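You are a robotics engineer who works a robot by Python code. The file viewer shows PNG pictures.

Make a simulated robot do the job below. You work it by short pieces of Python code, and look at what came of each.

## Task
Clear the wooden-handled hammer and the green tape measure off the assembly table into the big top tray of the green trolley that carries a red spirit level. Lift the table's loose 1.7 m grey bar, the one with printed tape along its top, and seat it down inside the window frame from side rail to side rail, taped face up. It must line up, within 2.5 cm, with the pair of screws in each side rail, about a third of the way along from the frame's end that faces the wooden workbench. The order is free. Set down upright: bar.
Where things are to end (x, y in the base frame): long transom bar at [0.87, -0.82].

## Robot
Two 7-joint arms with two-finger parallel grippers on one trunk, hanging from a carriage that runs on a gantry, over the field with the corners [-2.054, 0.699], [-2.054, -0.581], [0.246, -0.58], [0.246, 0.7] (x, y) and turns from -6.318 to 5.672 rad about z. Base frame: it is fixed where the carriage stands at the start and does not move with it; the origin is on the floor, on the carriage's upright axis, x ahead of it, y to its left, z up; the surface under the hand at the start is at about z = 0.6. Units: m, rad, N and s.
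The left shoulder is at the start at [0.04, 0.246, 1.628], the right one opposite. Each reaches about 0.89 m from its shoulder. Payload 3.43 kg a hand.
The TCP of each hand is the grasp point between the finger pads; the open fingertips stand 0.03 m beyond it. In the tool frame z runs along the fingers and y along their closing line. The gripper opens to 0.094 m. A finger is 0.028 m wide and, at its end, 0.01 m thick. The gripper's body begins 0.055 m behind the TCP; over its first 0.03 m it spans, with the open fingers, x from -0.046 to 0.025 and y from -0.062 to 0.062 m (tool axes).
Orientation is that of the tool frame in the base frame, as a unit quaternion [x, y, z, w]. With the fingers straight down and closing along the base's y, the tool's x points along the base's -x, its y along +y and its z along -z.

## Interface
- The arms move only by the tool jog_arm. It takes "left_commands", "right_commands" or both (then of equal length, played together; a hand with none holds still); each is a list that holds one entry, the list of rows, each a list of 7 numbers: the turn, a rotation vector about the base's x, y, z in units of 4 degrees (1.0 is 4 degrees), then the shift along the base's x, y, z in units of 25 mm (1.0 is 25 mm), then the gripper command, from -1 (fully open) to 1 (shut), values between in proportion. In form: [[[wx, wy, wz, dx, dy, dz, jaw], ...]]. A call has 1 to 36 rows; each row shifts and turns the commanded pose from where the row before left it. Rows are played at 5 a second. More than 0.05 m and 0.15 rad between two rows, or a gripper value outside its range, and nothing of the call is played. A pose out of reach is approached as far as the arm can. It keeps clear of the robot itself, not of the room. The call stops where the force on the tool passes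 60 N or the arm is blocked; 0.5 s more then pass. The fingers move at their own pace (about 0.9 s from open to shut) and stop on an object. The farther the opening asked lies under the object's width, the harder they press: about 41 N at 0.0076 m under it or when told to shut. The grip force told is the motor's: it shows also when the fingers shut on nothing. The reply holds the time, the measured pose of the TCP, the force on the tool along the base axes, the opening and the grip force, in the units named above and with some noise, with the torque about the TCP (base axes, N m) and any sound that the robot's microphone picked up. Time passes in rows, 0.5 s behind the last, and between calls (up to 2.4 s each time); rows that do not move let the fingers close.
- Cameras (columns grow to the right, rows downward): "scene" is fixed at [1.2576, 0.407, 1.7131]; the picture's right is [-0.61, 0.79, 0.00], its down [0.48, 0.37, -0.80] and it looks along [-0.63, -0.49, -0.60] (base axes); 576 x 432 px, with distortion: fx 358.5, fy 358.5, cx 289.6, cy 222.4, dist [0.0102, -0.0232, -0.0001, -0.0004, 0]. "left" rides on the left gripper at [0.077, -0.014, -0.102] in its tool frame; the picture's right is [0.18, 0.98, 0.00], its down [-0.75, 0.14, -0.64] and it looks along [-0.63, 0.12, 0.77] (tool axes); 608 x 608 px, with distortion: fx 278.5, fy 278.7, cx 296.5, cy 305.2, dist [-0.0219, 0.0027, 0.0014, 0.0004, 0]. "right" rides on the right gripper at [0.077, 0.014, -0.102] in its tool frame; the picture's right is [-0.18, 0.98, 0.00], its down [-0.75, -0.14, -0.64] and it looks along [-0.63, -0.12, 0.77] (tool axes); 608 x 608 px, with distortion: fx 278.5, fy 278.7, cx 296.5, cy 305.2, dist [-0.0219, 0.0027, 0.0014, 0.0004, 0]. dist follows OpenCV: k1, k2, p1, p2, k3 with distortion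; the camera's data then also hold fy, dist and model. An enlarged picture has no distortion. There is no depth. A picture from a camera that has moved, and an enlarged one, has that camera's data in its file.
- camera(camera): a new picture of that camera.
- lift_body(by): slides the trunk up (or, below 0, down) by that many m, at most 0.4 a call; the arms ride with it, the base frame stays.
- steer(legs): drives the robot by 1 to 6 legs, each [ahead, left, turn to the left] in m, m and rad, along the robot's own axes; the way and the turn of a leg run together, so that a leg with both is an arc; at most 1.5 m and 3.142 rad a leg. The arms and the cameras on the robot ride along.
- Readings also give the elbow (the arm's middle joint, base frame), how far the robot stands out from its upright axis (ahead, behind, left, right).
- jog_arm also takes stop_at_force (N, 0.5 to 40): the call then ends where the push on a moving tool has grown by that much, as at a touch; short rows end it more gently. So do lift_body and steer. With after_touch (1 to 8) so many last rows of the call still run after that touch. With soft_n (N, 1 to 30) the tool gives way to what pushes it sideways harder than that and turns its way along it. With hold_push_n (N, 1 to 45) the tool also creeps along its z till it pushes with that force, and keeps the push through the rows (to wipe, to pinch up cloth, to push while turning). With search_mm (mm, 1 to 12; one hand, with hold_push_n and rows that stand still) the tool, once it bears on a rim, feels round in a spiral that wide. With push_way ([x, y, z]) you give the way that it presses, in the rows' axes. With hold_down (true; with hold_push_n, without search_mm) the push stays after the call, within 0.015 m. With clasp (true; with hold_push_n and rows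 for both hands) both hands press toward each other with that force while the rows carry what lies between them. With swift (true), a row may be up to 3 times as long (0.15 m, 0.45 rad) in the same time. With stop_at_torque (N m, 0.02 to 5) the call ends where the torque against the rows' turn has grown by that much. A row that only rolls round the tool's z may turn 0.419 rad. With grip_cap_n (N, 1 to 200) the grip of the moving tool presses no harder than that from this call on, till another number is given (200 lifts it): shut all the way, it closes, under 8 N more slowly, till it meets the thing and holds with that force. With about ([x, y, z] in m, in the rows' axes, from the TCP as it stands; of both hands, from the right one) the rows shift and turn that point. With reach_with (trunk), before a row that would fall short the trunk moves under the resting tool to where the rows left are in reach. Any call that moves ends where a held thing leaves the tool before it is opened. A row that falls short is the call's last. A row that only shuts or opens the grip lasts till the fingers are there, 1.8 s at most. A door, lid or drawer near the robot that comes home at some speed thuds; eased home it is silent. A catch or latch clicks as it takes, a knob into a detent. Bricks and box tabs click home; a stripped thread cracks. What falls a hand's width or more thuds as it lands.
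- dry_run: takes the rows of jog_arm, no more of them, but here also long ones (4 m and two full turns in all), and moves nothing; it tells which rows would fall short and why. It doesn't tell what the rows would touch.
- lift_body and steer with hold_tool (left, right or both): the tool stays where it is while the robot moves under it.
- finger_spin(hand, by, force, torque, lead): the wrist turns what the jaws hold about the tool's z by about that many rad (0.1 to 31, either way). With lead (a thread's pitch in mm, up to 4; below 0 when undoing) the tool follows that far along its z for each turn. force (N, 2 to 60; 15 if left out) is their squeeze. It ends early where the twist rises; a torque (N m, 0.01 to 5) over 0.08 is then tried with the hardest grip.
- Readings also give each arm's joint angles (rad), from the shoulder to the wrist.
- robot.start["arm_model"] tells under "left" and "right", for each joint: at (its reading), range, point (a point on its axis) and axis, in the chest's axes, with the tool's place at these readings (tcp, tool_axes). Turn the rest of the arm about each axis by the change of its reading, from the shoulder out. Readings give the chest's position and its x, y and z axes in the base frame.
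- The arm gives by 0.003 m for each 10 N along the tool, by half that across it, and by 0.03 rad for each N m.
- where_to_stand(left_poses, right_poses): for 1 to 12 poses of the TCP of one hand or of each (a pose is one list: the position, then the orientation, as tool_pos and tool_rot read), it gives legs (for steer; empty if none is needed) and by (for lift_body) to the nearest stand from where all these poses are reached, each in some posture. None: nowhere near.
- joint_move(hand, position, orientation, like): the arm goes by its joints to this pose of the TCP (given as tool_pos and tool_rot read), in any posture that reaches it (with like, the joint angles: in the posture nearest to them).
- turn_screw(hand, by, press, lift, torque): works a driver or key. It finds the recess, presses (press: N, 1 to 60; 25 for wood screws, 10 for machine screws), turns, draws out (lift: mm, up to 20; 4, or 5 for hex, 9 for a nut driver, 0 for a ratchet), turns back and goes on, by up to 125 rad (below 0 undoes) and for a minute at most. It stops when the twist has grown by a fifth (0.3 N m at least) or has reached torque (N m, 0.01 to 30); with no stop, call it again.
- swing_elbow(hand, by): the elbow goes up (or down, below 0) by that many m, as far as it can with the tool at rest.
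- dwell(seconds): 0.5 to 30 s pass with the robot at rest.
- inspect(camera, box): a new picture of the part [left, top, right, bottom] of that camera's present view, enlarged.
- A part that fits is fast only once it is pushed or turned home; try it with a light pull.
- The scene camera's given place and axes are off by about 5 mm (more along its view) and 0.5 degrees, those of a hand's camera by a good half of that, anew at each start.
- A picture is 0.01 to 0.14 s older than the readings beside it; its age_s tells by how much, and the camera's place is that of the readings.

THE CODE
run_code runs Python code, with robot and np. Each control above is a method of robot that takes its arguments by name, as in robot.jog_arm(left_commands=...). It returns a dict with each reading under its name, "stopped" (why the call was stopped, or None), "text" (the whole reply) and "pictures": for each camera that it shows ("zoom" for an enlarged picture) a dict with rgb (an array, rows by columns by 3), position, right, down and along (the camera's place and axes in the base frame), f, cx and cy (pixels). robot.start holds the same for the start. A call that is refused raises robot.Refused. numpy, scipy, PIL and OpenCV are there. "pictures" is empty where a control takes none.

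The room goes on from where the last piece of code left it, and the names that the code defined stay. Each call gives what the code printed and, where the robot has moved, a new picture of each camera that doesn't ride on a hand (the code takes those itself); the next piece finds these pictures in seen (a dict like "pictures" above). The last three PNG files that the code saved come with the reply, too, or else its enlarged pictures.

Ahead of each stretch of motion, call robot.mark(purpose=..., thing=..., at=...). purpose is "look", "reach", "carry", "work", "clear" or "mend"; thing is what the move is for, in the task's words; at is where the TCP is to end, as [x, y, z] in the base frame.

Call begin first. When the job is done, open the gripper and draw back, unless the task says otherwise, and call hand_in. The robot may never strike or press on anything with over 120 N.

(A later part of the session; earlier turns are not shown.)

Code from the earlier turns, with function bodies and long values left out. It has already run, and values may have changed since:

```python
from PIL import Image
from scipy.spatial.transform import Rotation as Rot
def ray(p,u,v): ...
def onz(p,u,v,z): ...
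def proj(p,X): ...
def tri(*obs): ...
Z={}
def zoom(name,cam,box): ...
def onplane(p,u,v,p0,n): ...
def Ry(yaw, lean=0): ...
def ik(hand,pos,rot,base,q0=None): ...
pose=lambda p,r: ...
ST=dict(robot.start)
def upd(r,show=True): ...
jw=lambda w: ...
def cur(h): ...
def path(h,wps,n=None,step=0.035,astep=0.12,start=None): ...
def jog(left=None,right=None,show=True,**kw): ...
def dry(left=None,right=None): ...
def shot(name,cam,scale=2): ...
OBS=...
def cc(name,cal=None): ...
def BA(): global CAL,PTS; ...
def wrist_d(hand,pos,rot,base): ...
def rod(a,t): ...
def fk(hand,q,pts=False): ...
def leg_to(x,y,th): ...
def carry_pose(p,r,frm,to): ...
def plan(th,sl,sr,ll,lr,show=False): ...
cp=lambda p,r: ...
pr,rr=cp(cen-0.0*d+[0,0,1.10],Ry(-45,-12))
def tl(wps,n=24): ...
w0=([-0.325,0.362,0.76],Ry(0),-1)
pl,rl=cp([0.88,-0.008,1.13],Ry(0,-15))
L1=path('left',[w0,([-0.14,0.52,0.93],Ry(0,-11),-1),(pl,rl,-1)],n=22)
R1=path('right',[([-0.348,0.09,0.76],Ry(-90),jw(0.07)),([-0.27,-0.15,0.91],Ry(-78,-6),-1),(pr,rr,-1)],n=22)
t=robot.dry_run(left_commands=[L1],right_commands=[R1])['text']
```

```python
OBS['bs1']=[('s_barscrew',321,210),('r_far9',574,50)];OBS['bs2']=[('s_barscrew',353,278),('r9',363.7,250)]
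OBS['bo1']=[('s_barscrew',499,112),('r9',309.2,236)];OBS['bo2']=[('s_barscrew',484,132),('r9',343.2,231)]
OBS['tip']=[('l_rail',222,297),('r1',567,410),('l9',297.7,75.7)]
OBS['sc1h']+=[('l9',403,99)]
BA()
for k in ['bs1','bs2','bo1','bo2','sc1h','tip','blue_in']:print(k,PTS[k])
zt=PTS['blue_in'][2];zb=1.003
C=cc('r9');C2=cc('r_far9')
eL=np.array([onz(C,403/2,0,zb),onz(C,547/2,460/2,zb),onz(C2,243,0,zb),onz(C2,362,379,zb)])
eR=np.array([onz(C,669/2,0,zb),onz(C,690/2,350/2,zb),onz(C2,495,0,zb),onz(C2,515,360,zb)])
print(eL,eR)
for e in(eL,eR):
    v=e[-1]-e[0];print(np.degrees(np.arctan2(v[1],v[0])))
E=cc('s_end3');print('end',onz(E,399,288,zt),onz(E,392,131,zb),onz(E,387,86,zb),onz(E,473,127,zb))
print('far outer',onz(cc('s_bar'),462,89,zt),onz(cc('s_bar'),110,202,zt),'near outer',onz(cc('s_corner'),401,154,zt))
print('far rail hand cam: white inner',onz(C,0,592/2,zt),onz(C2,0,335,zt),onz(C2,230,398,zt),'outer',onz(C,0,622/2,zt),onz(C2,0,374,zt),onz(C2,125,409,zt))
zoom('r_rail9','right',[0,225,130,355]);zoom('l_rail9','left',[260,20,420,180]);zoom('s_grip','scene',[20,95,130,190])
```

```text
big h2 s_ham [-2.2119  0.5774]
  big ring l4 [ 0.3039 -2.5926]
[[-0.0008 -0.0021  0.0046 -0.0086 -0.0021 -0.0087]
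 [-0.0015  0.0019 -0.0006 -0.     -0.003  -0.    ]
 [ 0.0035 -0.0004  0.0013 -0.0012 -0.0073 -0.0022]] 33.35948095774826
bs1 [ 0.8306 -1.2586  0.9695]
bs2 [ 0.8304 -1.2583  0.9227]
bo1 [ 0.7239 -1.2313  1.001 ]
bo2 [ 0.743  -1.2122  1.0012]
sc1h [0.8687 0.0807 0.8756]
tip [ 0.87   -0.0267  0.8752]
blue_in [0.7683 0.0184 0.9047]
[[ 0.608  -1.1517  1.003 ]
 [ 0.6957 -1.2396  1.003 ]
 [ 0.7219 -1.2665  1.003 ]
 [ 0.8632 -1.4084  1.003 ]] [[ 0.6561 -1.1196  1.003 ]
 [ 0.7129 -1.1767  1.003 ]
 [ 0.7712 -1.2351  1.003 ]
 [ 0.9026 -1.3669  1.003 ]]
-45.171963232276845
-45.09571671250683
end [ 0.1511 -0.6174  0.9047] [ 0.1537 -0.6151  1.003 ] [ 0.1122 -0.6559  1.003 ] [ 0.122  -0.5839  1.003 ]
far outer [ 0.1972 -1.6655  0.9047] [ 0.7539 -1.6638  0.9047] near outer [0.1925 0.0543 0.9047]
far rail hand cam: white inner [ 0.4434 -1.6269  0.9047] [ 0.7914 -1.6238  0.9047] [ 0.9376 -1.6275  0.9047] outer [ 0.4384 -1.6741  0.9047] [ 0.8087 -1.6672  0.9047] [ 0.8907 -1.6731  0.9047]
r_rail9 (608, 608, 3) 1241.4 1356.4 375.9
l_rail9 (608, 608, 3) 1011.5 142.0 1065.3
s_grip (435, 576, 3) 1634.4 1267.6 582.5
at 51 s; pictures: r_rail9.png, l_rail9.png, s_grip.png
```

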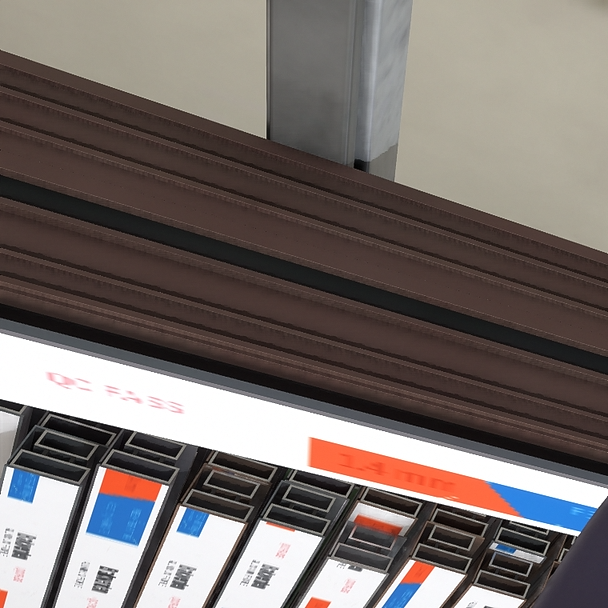

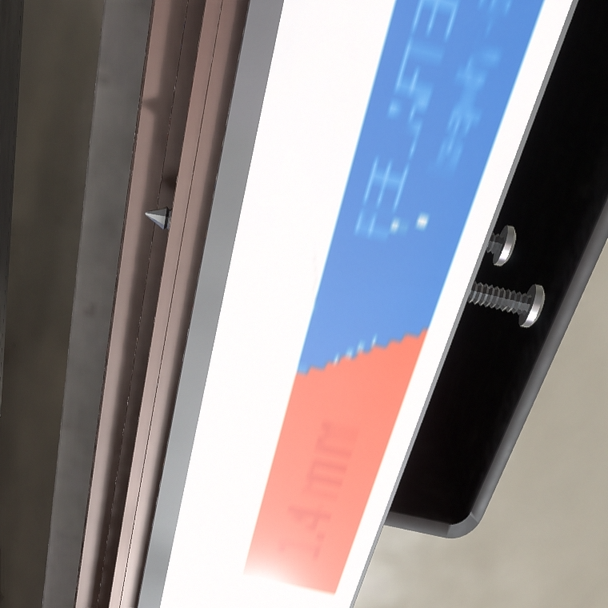

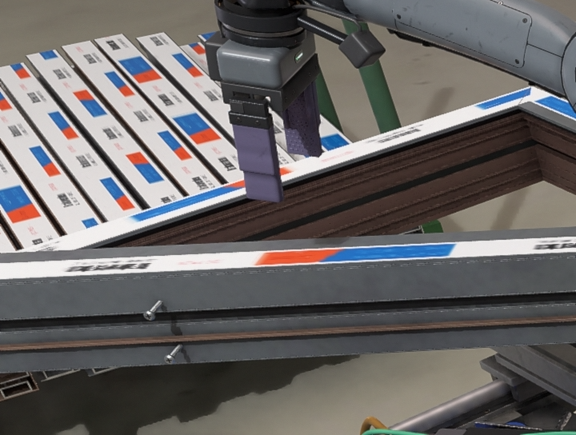

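```python
G=np.array([0.692,-1.196,0.974])
rows=path('right',[([0.691,-1.197,1.045],Ry(-45.1,-3),-1),(G,Ry(-45.1),-1)],step=0.022);dry(right=rows)
jog(right=rows);print(ST['right_elbow'],ST['right_joint angles'])
shot('r10','right');zoom('s_grip2','scene',[20,105,130,195])
C=cc('r10')
```

```text
every row is in reach
t 53.5 stopped None base [0.2315, -0.4785, 0.076] chest [0.2315, -0.48, 1.3725]
  left [0.8781, -0.0119, 1.1294] [0.002, 0.991, 0.0, 0.132] F [-0.1, -0.8, -0.4] T [0.01, 0.02, 0.02] w 0.0939 0.0
  right [0.6887, -1.1974, 0.9725] [0.383, 0.924, 0.0, 0.002] F [0.0, -0.1, -0.7] T [0.0, -0.03, -0.02] w 0.0914 0.2
  > right joints allow a turn about the tool's z of: [4.189, -4.189]
[0.4555, -0.9482, 1.1764] [0.55, 0.709, 0.871, 0.745, -0.833, -1.628, 0.635]
s_grip2 (435, 576, 3) 1726.4 1322.3 566.8
at 53 s; pictures: scene, r10.png, s_grip2.png
```

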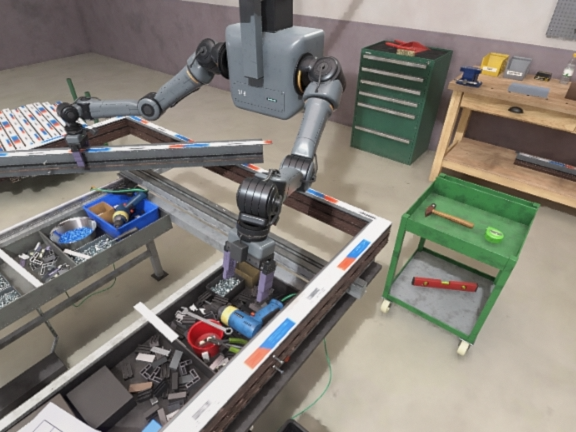

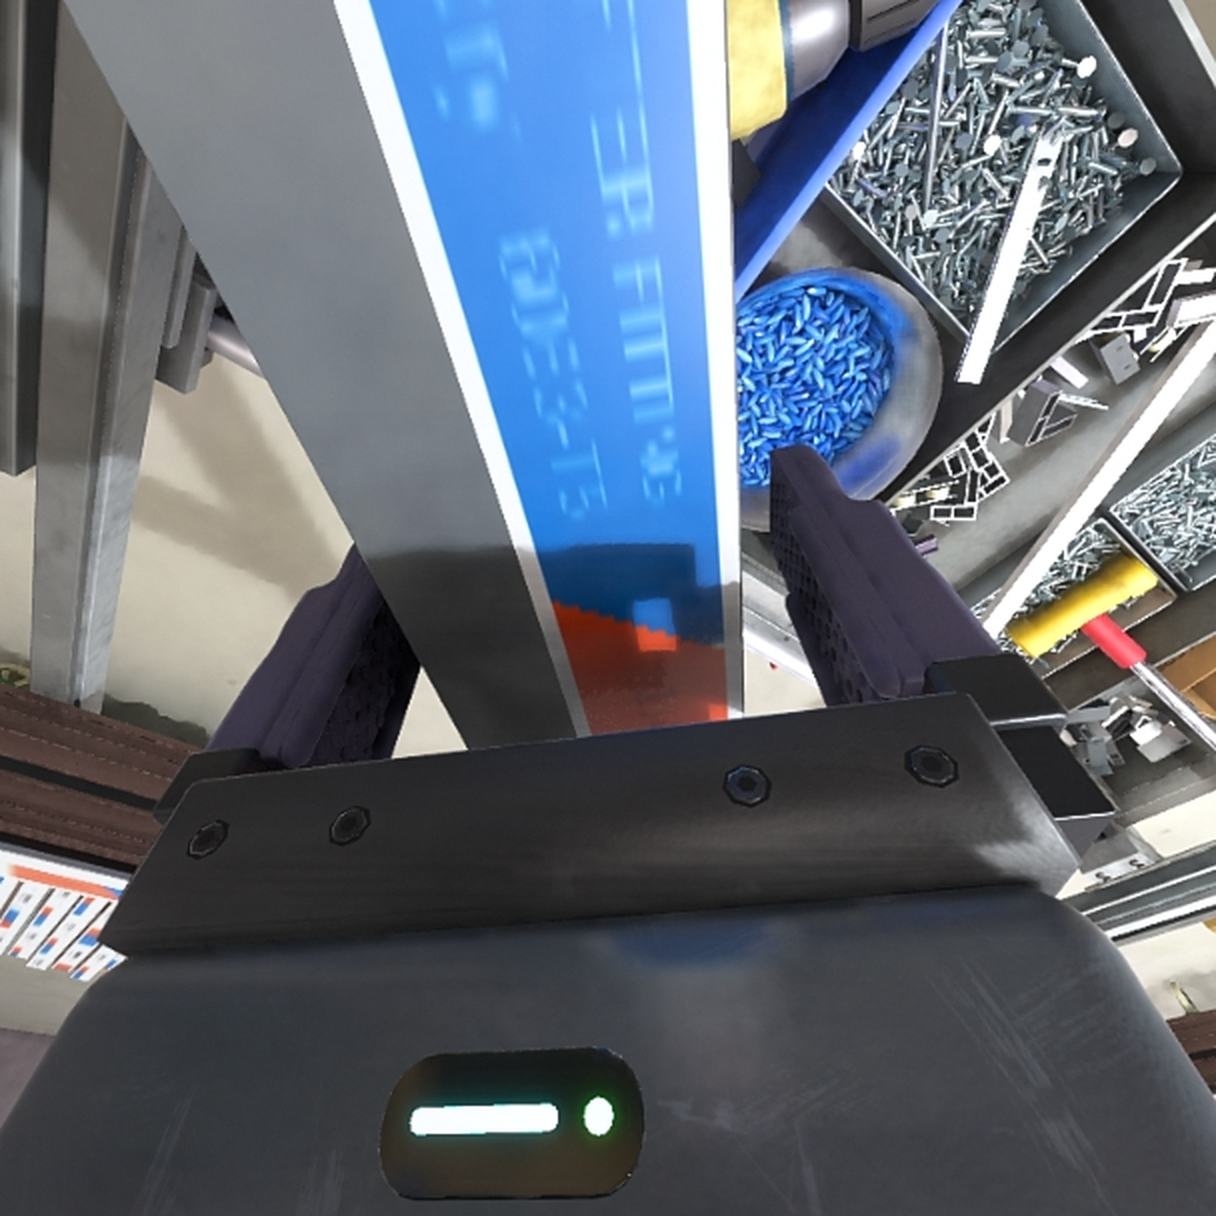

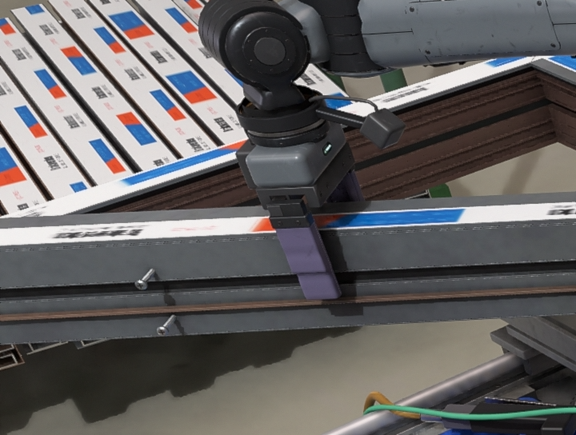

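```python
C=cc('r10');e=[onz(C,u/2,v/2,1.002) for u,v in [(62,0),(468,748),(726,0),(744,715)]];print([round(x[0]+x[1],4) for x in e])
off=(np.mean([x[0]+x[1] for x in e])-sum(ST['right_tool_pos'][:2]))/2;print(off)
jog(right=[[0,0,0,off/0.025,off/0.025,0.04,jw(0.07)],[0,0,0,0,0,0,1]])
shot('r11','right');GP=cur('right')
if 0.05<ST['right_grip_width']<0.07:
    robot.mark(purpose='carry',thing='long grey bar',at=[0.87,-0.817,0.88])
    jog(right=[[0,0,0,0,0,0.16,1]]*5+[[0,0,0,0,0,0,1]]*3)
    shot('r12','right');zoom('s_lift','scene',[0,90,290,210])
```

```text
[np.float64(-0.5454), np.float64(-0.5453), np.float64(-0.4645), np.float64(-0.4647)]
0.0018534256778336977
t 54.8 stopped None base [0.2315, -0.4786, 0.076] chest [0.232, -0.4799, 1.3726]
  left [0.8783, -0.0116, 1.1297] [0.001, 0.991, 0.0, 0.132] F [-0.1, 0.2, -0.5] T [-0.03, 0.02, 0.01] w 0.0939 0.0
  right [0.69, -1.1955, 0.9755] [0.383, 0.924, 0.001, 0.003] F [-2.8, -4.5, 0.4] T [0.1, -0.02, 0.05] w 0.0626 40.9
  > right joints allow a turn about the tool's z of: [4.189, -4.189]
t 56.9 stopped None base [0.2315, -0.4785, 0.076] chest [0.2325, -0.4781, 1.3724]
  left [0.8767, -0.0092, 1.1297] [0.002, 0.991, 0.001, 0.131] F [-0.6, -0.6, -0.4] T [0.0, 0.01, 0.0] w 0.0939 0.1
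  right [0.6901, -1.1913, 0.9904] [0.382, 0.924, 0.0, -0.004] F [-0.1, -0.7, -23.1] T [0.07, 0.32, 0.03] w 0.0626 40.4
  > right joints allow a turn about the tool's z of: [4.363, -4.189]
s_lift (435, 576, 3) 708.1 575.1 361.2
at 57 s; pictures: scene, r11.png, r12.png, s_lift.png
```

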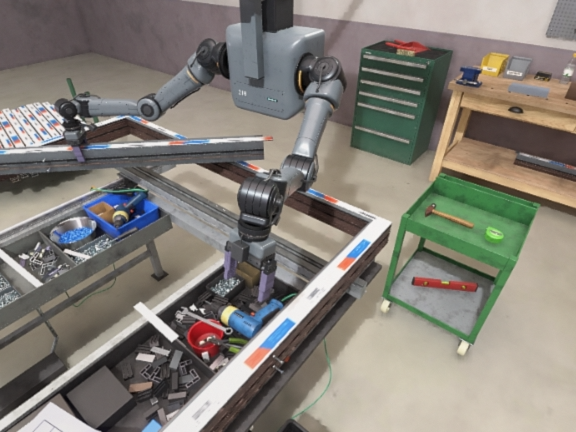

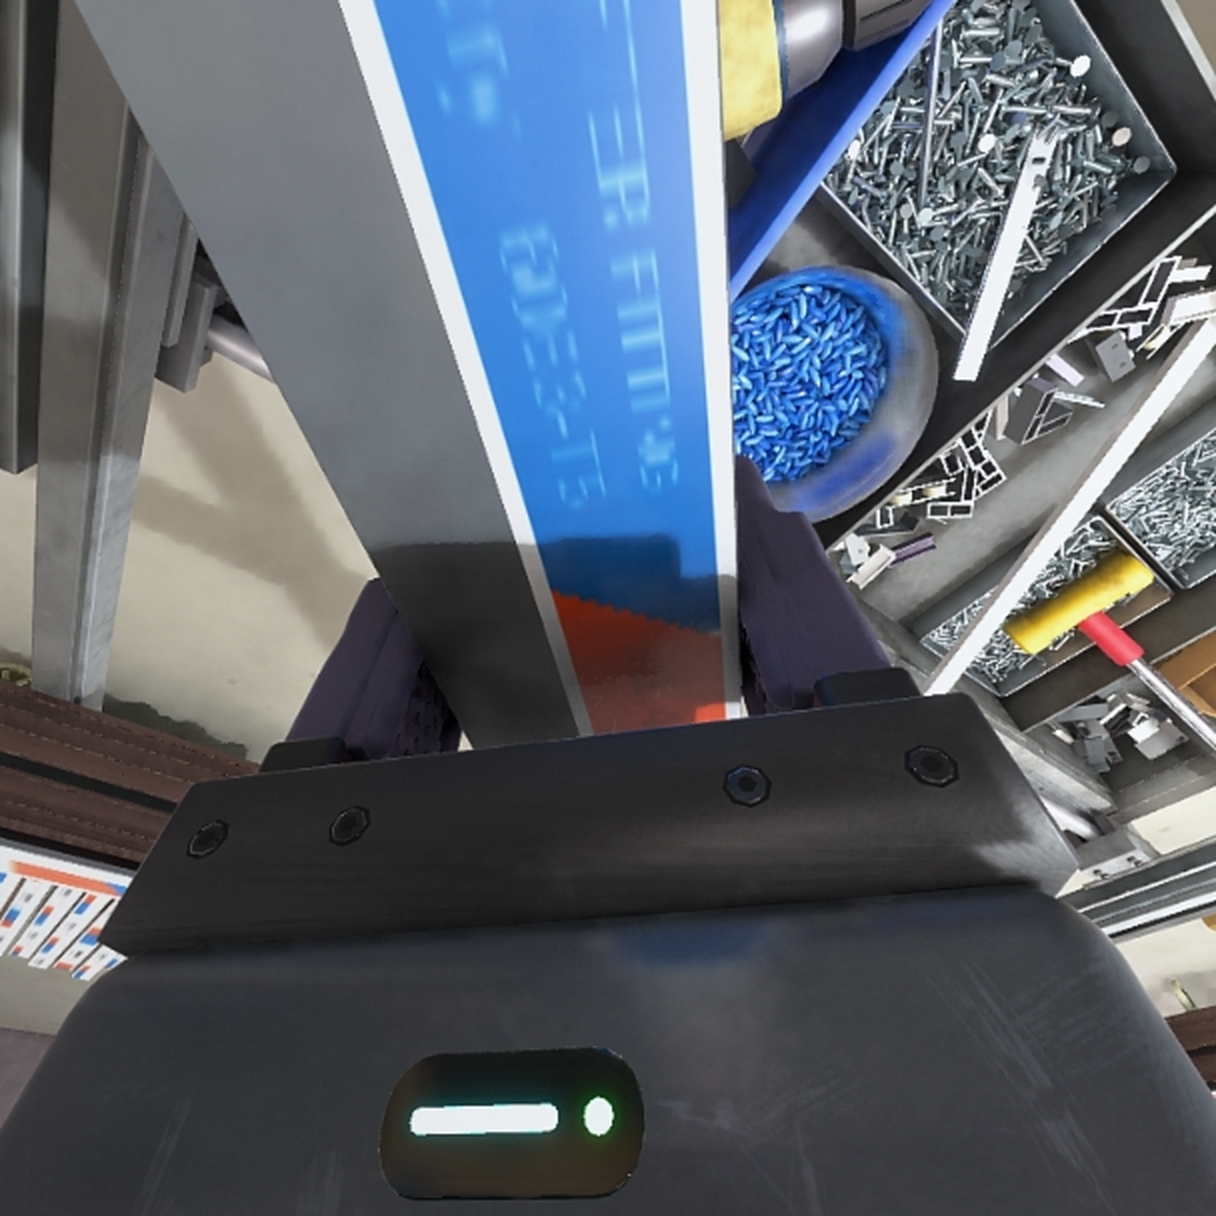

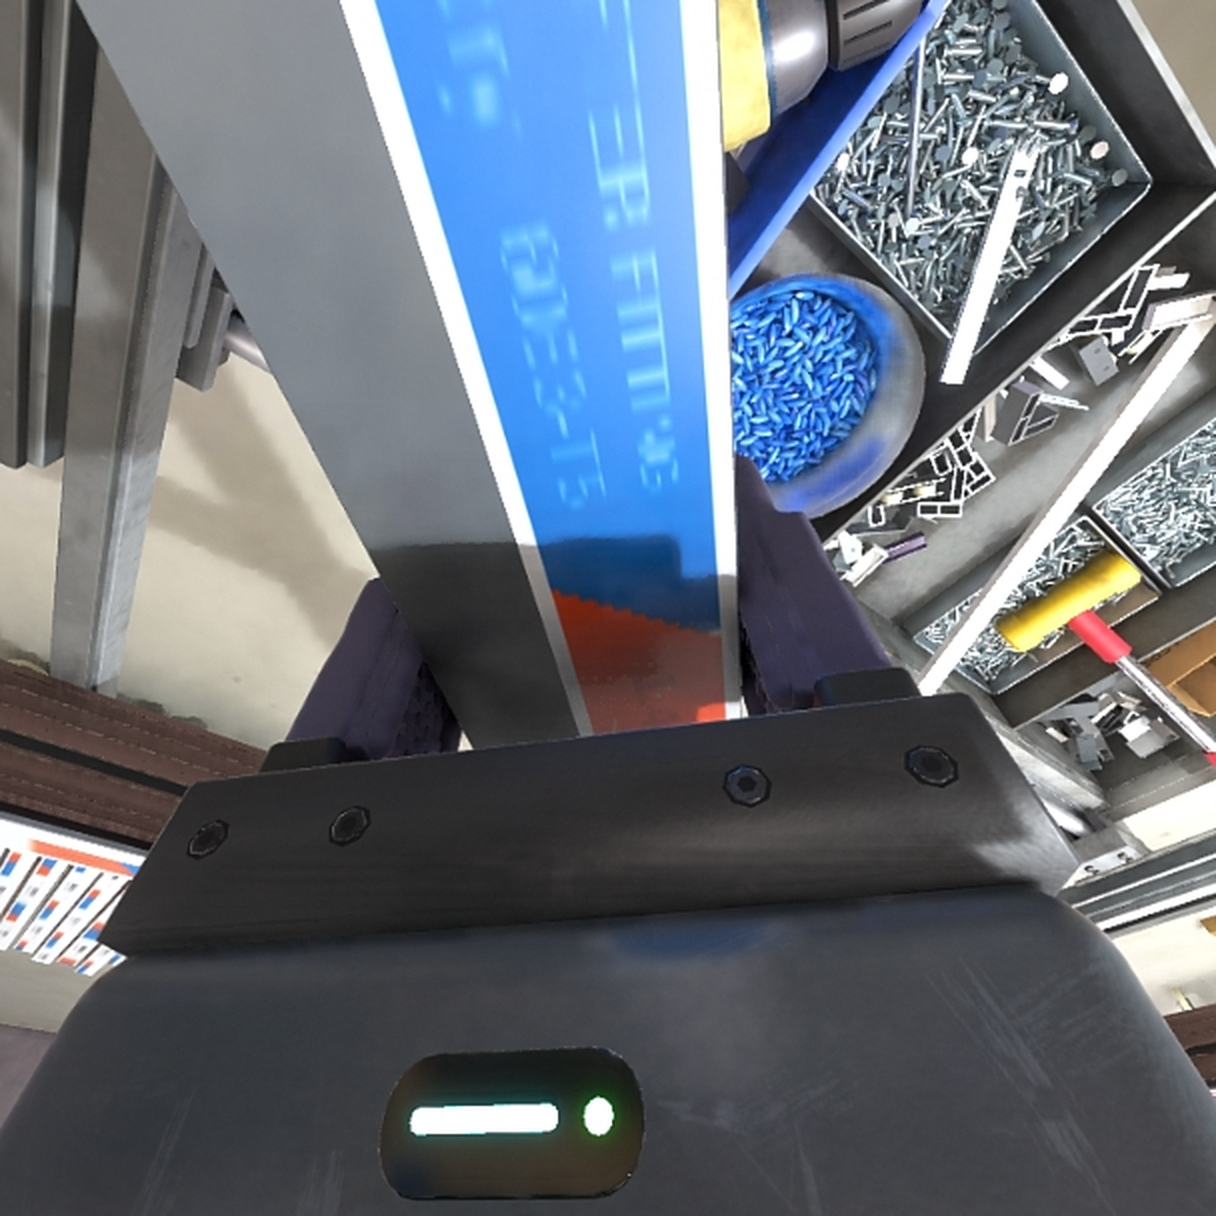

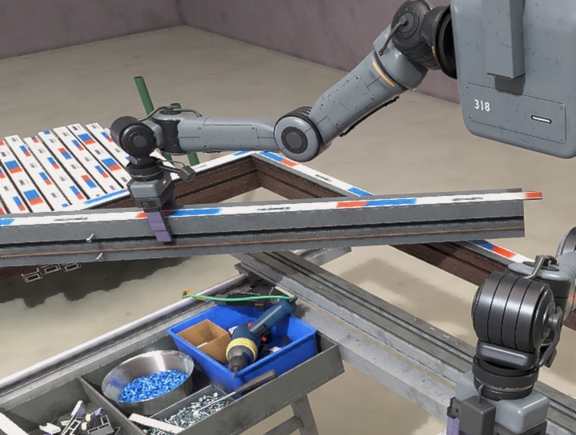

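```python
from PIL import ImageDraw
sw=[np.array([0.69+0.18*u+0.85*np.cos(np.radians(45+45*u)),-1.191+0.374*u-0.85*np.sin(np.radians(45+45*u)),0.98]) for u in np.linspace(0,1,9)]
ims=[]
for nm in ['r0','r1','r5','l9']:
    im=Image.fromarray(Z[nm]['rgb']).copy();dr=ImageDraw.Draw(im)
    for X in sw:
        u,v=proj(cc(nm),X);dr.ellipse([u-2,v-2,u+2,v+2],outline='red')
    print(nm,proj(cc(nm),sw[0]),proj(cc(nm),sw[-1]));ims.append(np.array(im))
Image.fromarray(np.vstack([np.hstack(ims[:2]),np.hstack(ims[2:])])).save('sweep.png')
print(np.array(sw))
print('rack ends',[onz(cc('r_rail9'),220,470,z) for z in (0.2,0.35,0.5)],[onz(cc('s_barscrew'),110,325,z) for z in (0.2,0.35,0.5)])
print(proj(cc('s0'),[0.87,-1.665,0.905]),proj(cc('s0'),[0.9,-1.665,1.03]))
```

```text
r0 [-111.721   500.0495] [-283.7727  441.4587]
r1 [-191.3371  582.0061] [-527.633  575.972]
r5 [534.5348 570.6722] [419.9907 570.0649]
l9 [-3449.0269     4.2893] [-1.2655e+10 -2.8818e+09]
[[ 1.291  -1.792   0.98  ]
 [ 1.2517 -1.8013  0.98  ]
 [ 1.2072 -1.8042  0.98  ]
 [ 1.1582 -1.8004  0.98  ]
 [ 1.1053 -1.7893  0.98  ]
 [ 1.0492 -1.7706  0.98  ]
 [ 0.9908 -1.7442  0.98  ]
 [ 0.9308 -1.7097  0.98  ]
 [ 0.87   -1.667   0.98  ]]
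rack ends [array([ 0.1606, -3.1312,  0.2   ]), array([ 0.2327, -2.824 ,  0.35  ]), array([ 0.3048, -2.5168,  0.5   ])] [array([ 0.6633, -2.884 ,  0.2   ]), array([ 0.7219, -2.5578,  0.35  ]), array([ 0.7805, -2.2317,  0.5   ])]
[  4.2977 153.5333] [-15.1997 131.4477]
at 57 s; pictures: sweep.png
```

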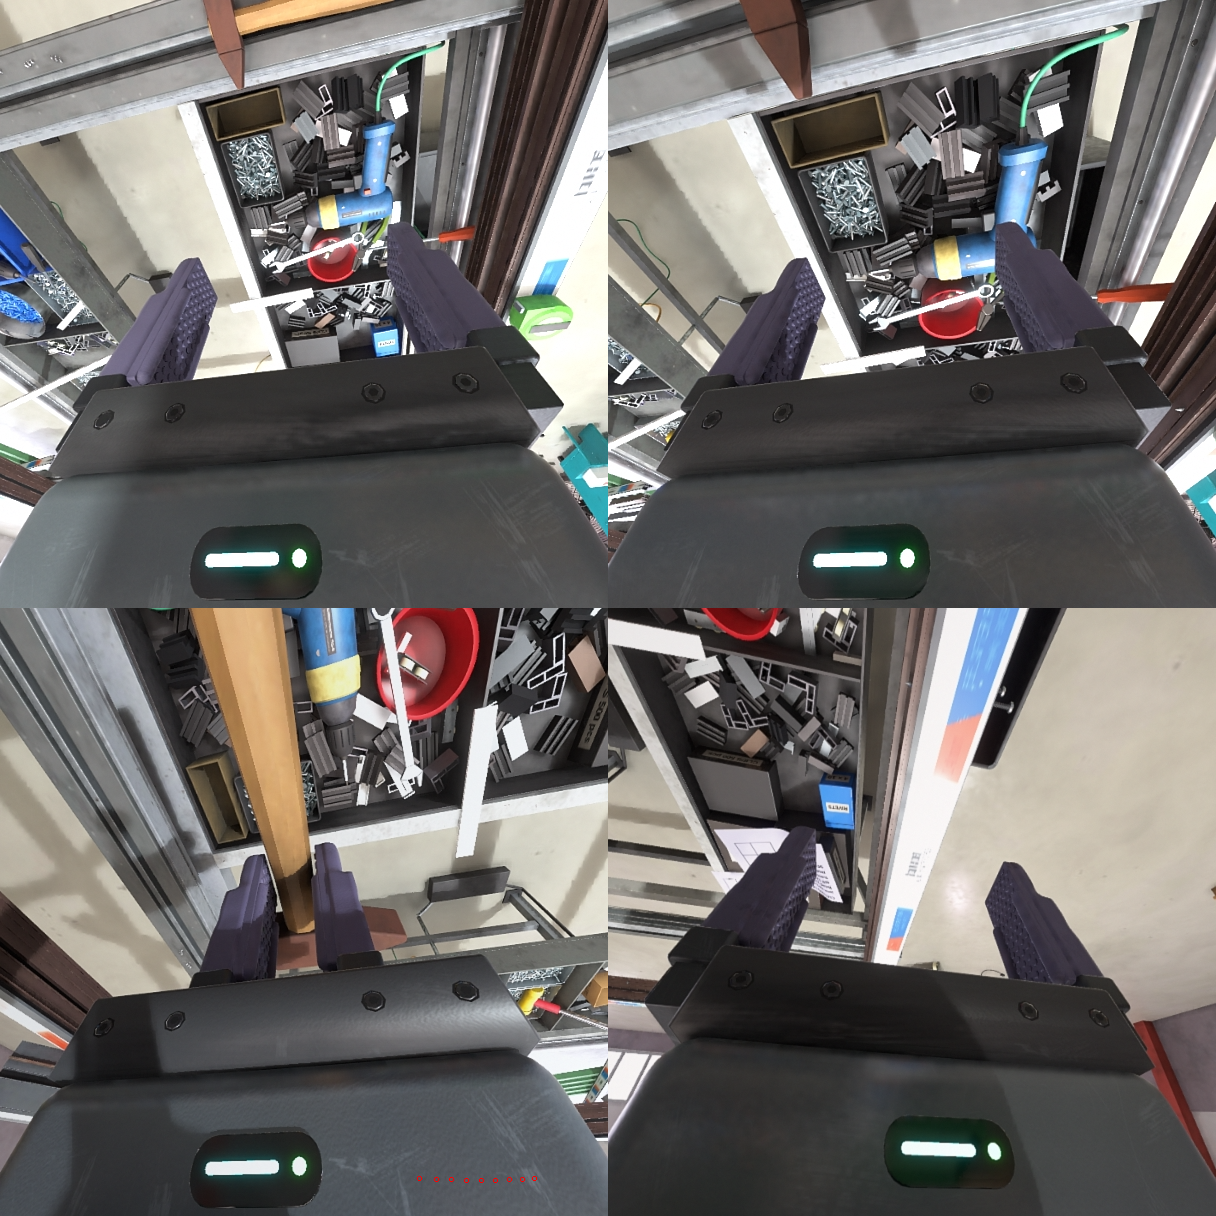

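```python
p0,r0=cur('right');p1=np.array([0.870,-0.810,1.010]);N=32
t=np.linspace(0,1,N+1);sm=lambda x:(lambda x:x*x*(3-2*x))(np.clip(x,0,1))
u=sm(t);ur=u**1.25;uz=sm(t*4.5)
tilt=(r0*Ry(-45).inv()).as_rotvec()
Ps=np.c_[p0[0]+(p1[0]-p0[0])*u**1.3,p0[1]+(p1[1]-p0[1])*u,p0[2]+(1.018-p0[2])*uz-0.008*sm((t-0.75)*4)]
Rs=[Rot.from_euler('z',-45*a,degrees=True)*Rot.from_rotvec(tilt*(1-z))*Ry(-45) for a,z in zip(ur,uz)]
rows=[[float(x) for x in np.r_[np.degrees((Rs[i+1]*Rs[i].inv()).as_rotvec())/4,(Ps[i+1]-Ps[i])/0.025,1]] for i in range(N)]+[[0,0,0,0,0,0,1]]*3
tx=robot.dry_run(right_commands=[rows])['text'];print(tx)
if tx.startswith('every row'):
    jog(right=rows);print(ST['right_elbow'],ST['right_joint angles'])
    shot('r13','right');zoom('l_seat','left',[230,0,420,190]);zoom('s_far','scene',[0,115,72,169])
```

```text
every row is in reach
t 64.5 stopped None base [0.2315, -0.4785, 0.076] chest [0.2308, -0.4787, 1.3724]
  left [0.8768, -0.0113, 1.1283] [0.002, 0.991, 0.001, 0.131] F [0.2, 0.5, 0.3] T [0.03, -0.02, 0.01] w 0.0939 0.2
  right [0.8689, -0.8112, 1.0108] [0.711, 0.703, -0.008, 0.008] F [0.1, 0.9, -23.4] T [-0.15, 0.19, -0.01] w 0.0626 40.9
  > right joints allow a turn about the tool's z of: [2.618, -1.571]
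[0.5256, -0.7509, 1.1241] [0.668, 0.113, 0.304, 1.19, -0.421, -1.876, 1.752]
l_seat (608, 608, 3) 850.9 214.5 961.7
s_far (435, 576, 3) 2808.2 2278.5 849.0
at 64 s; pictures: scene, r13.png, l_seat.png, s_far.png
```

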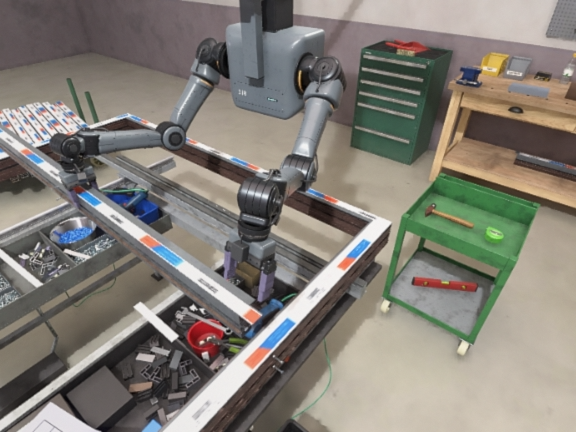

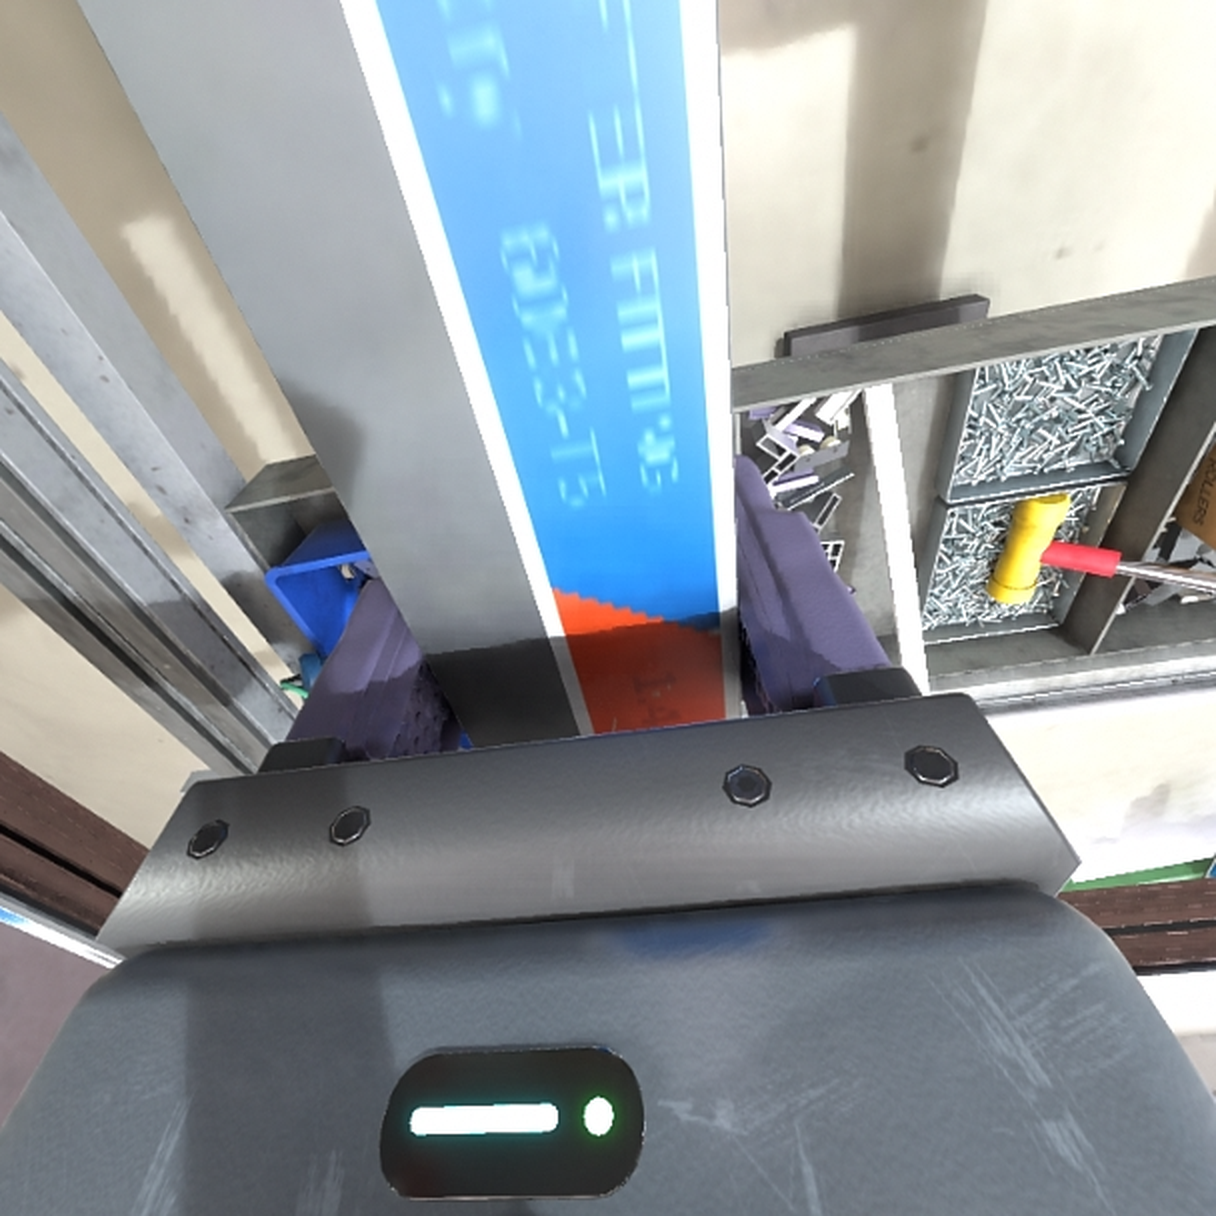

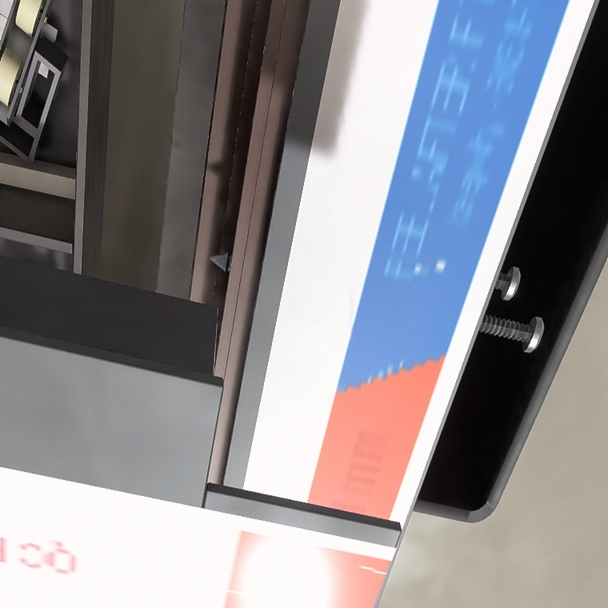

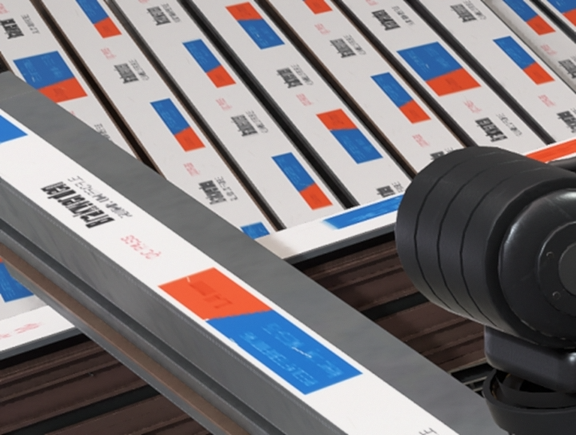

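```python
def rerr(): return np.degrees((cur('right')[1]*Ry(-90).inv()).as_rotvec())
print(rerr())
for i in range(3):
    r=robot.camera(camera='right');upd(r,False);print(r.get('t'),r.get('right_tool_pos'),r.get('right_tool_rot'),r.get('right_ft_force'),r.get('right_ft_torque'),rerr())
zoom('l_seat2','left',[210,40,410,240]);zoom('s_near','scene',[215,295,305,375]);p=zoom('s_far2','scene',[0,115,72,169])
Image.fromarray(p['rgb']).resize((1152,870),Image.LANCZOS).save('s_far2.png')
```

```text
[-1.2966 -0.     -0.6483]
None None None None None [-1.2966 -0.     -0.6483]
None None None None None [-1.2966 -0.     -0.6483]
None None None None None [-1.2966 -0.     -0.6483]
l_seat2 (608, 608, 3) 819.7 263.4 800.1
s_near (435, 576, 3) 1951.4 448.8 -394.9
s_far2 (435, 576, 3) 2808.2 2278.5 849.0
at 64 s; pictures: l_seat2.png, s_near.png, s_far2.png
```

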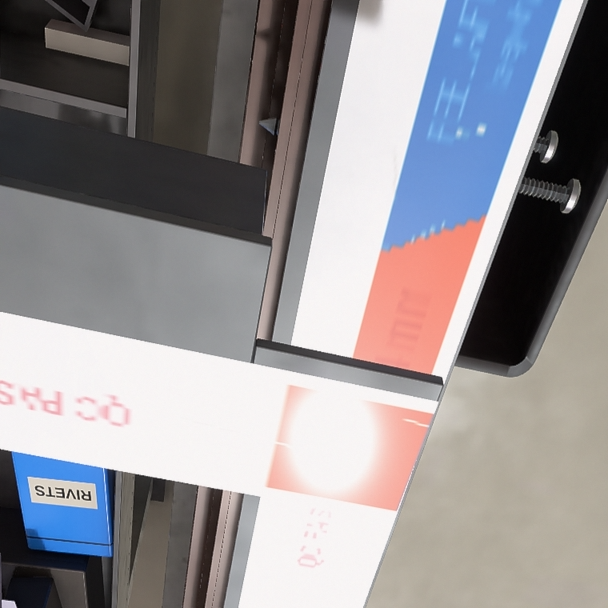

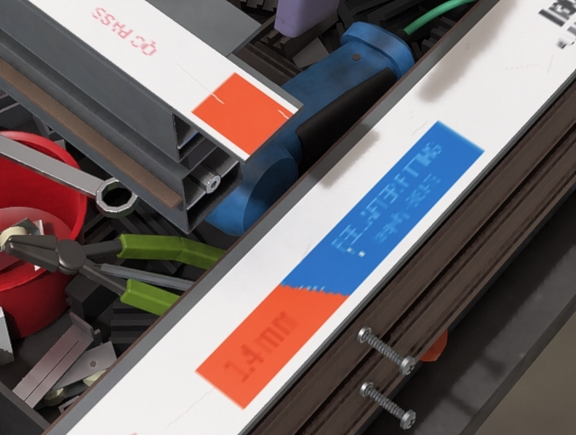

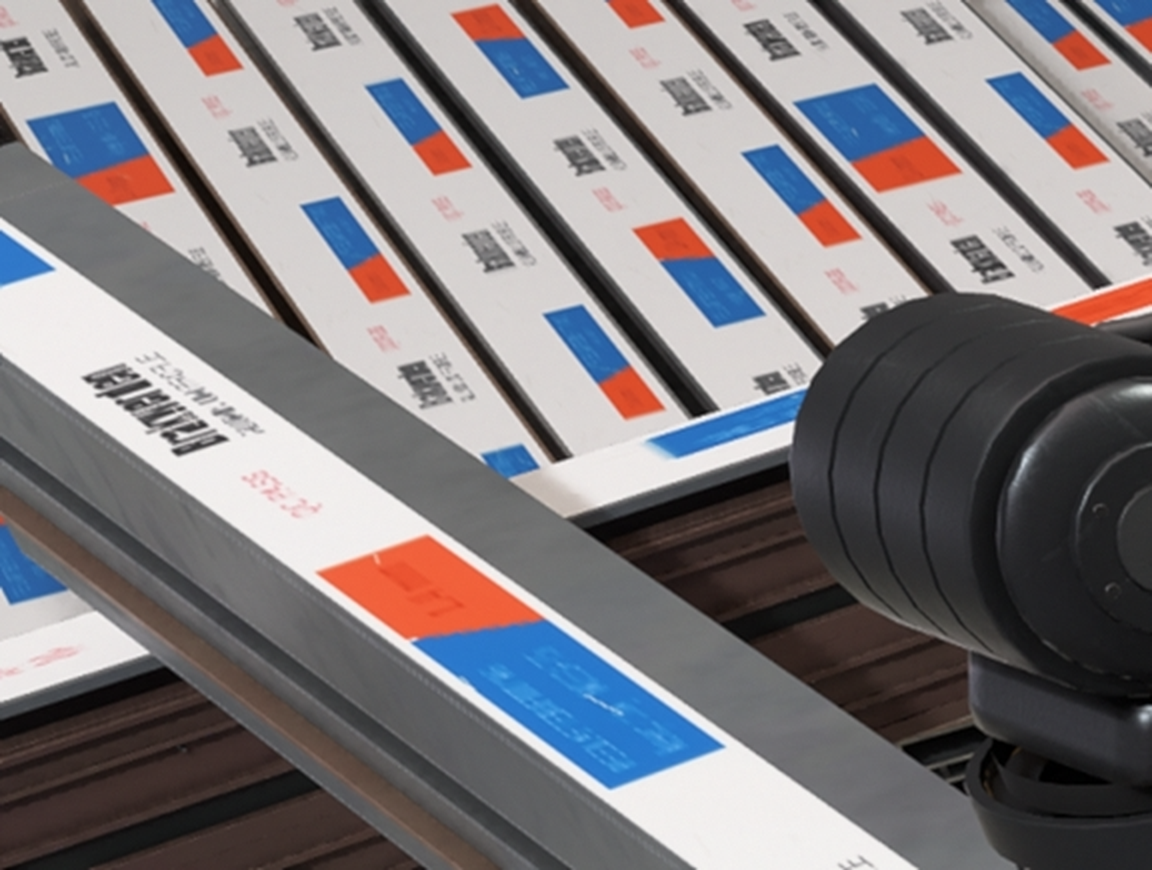

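```python
A=cc('l_seat2');B=cc('s_near')
for nm,a,b_ in [('lip tip -x',(443,384),(304,103)),('orange -x in',(288,385),(234,72)),('orange +x in',(267,486),(192,111)),('orange +x out',(397,511),(249,154)),('lip root',(256,346),(229,57)),('body corner',(271,246),(262,27))]:
    print(nm,tri((A,*a),(B,*b_)))
print('screw',tri((A,571,196),(B,408,365)))
print('rail grey edge',onz(A,335,0,zt),onz(A,275,338,zt),onz(A,225,607,zt),'outer',onz(A,587,0,zt),onz(A,365,607,zt))
print('tip',onz(A,259,124,0.8752))
for z in [0.81,0.85,0.875,0.89,0.9]: print(z,'ribs',onz(A,258,0,z)[1],onz(A,241,160,z)[1],'|',onz(A,292,0,z)[1],onz(A,270,160,z)[1],'|',onz(A,309,0,z)[1],onz(A,325,0,z)[1])
F=cc('s_far2')
print('far rail grey edge',onz(F,0,719/2,zt),onz(F,585/2,528/2,zt),'outer',onz(F,0,638/2,zt),onz(F,570/2,458/2,zt))
for z in [1.04,1.045,1.05,1.055]: print(z,onz(F,17/2,143/2,z),onz(F,967/2,803/2,z))
print(Z['r13']['position'],robot.camera(camera='right')['pictures']['right']['position'])
```

```text
lip tip -x (array([0.8672, 0.0227, 1.0211]), [0.0003, 0.0003])
orange -x in (array([ 0.8742, -0.012 ,  1.0218]), [0.0005, 0.0005])
orange +x in (array([ 0.9009, -0.012 ,  1.0216]), [0.0004, 0.0004])
orange +x out (array([0.9015, 0.0225, 1.0211]), [0.0006, 0.0006])
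lip root (array([ 0.8683, -0.0207,  1.0196]), [0.0006, 0.0006])
body corner (array([ 0.8474, -0.0206,  1.0209]), [0.0001, 0.0001])
screw (array([0.8681, 0.0802, 0.8757]), [0.0, 0.0])
rail grey edge [ 0.8306 -0.0113  0.9047] [ 0.9197 -0.0109  0.9047] [ 1.0473 -0.0114  0.9047] outer [0.8184 0.0544 0.9047] [1.0327 0.0542 0.9047]
tip [ 0.8688 -0.027   0.8752]
0.81 ribs -0.033667838419588154 -0.032497593057685716 | -0.021849195669533923 -0.021085762928110936 | -0.015953010138003227 -0.01041163538767947
0.85 ribs -0.032823014857793376 -0.03177046080430429 | -0.022192970306208096 -0.021506315820994215 | -0.016889762805135582 -0.01190568284614867
0.875 ribs -0.032295000131671636 -0.0313160031459409 | -0.022407829454129453 -0.021769161379046265 | -0.01747523322209331 -0.012839462507691921
0.89 ribs -0.03197819129599859 -0.031043328550922865 | -0.022536744942882266 -0.021926868713877494 | -0.01782651547226794 -0.013399730304617873
0.9 ribs -0.0317669854055499 -0.030861545487577507 | -0.02262268860205081 -0.022032006937098315 | -0.01806070363905103 -0.013773242169235173
far rail grey edge [ 0.9103 -1.6092  0.9047] [ 0.7445 -1.6088  0.9047] outer [ 0.89   -1.668   0.9047] [ 0.7253 -1.6664  0.9047]
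1.04 [ 0.8234 -1.677   1.04  ] [ 0.8374 -1.0409  1.04  ]
1.045 [ 0.8266 -1.6616  1.045 ] [ 0.8405 -1.0302  1.045 ]
1.05 [ 0.8298 -1.6461  1.05  ] [ 0.8436 -1.0194  1.05  ]
1.055 [ 0.833  -1.6306  1.055 ] [ 0.8467 -1.0087  1.055 ]
[ 0.8841 -0.7309  1.1111] [ 0.8841 -0.7309  1.1111]
at 64 s; pictures: none, as the robot has not moved
```

```python
def z2(name,cam,box):
    p=zoom(name,cam,box);Image.fromarray(p['rgb']).resize((p['rgb'].shape[1]*2,p['rgb'].shape[0]*2),Image.LANCZOS).save(name+'.png')
z2('s_lab1','scene',[125,220,205,280]);z2('s_lab2','scene',[45,160,125,220]);z2('s_fc','scene',[95,100,215,190])
```

```text
s_lab1 (435, 576, 3) 2588.1 1186.2 18.5
s_lab2 (435, 576, 3) 2574.6 1756.1 450.1
s_fc (435, 576, 3) 1721.2 933.3 588.8
at 64 s; pictures: s_lab1.png, s_lab2.png, s_fc.png
```

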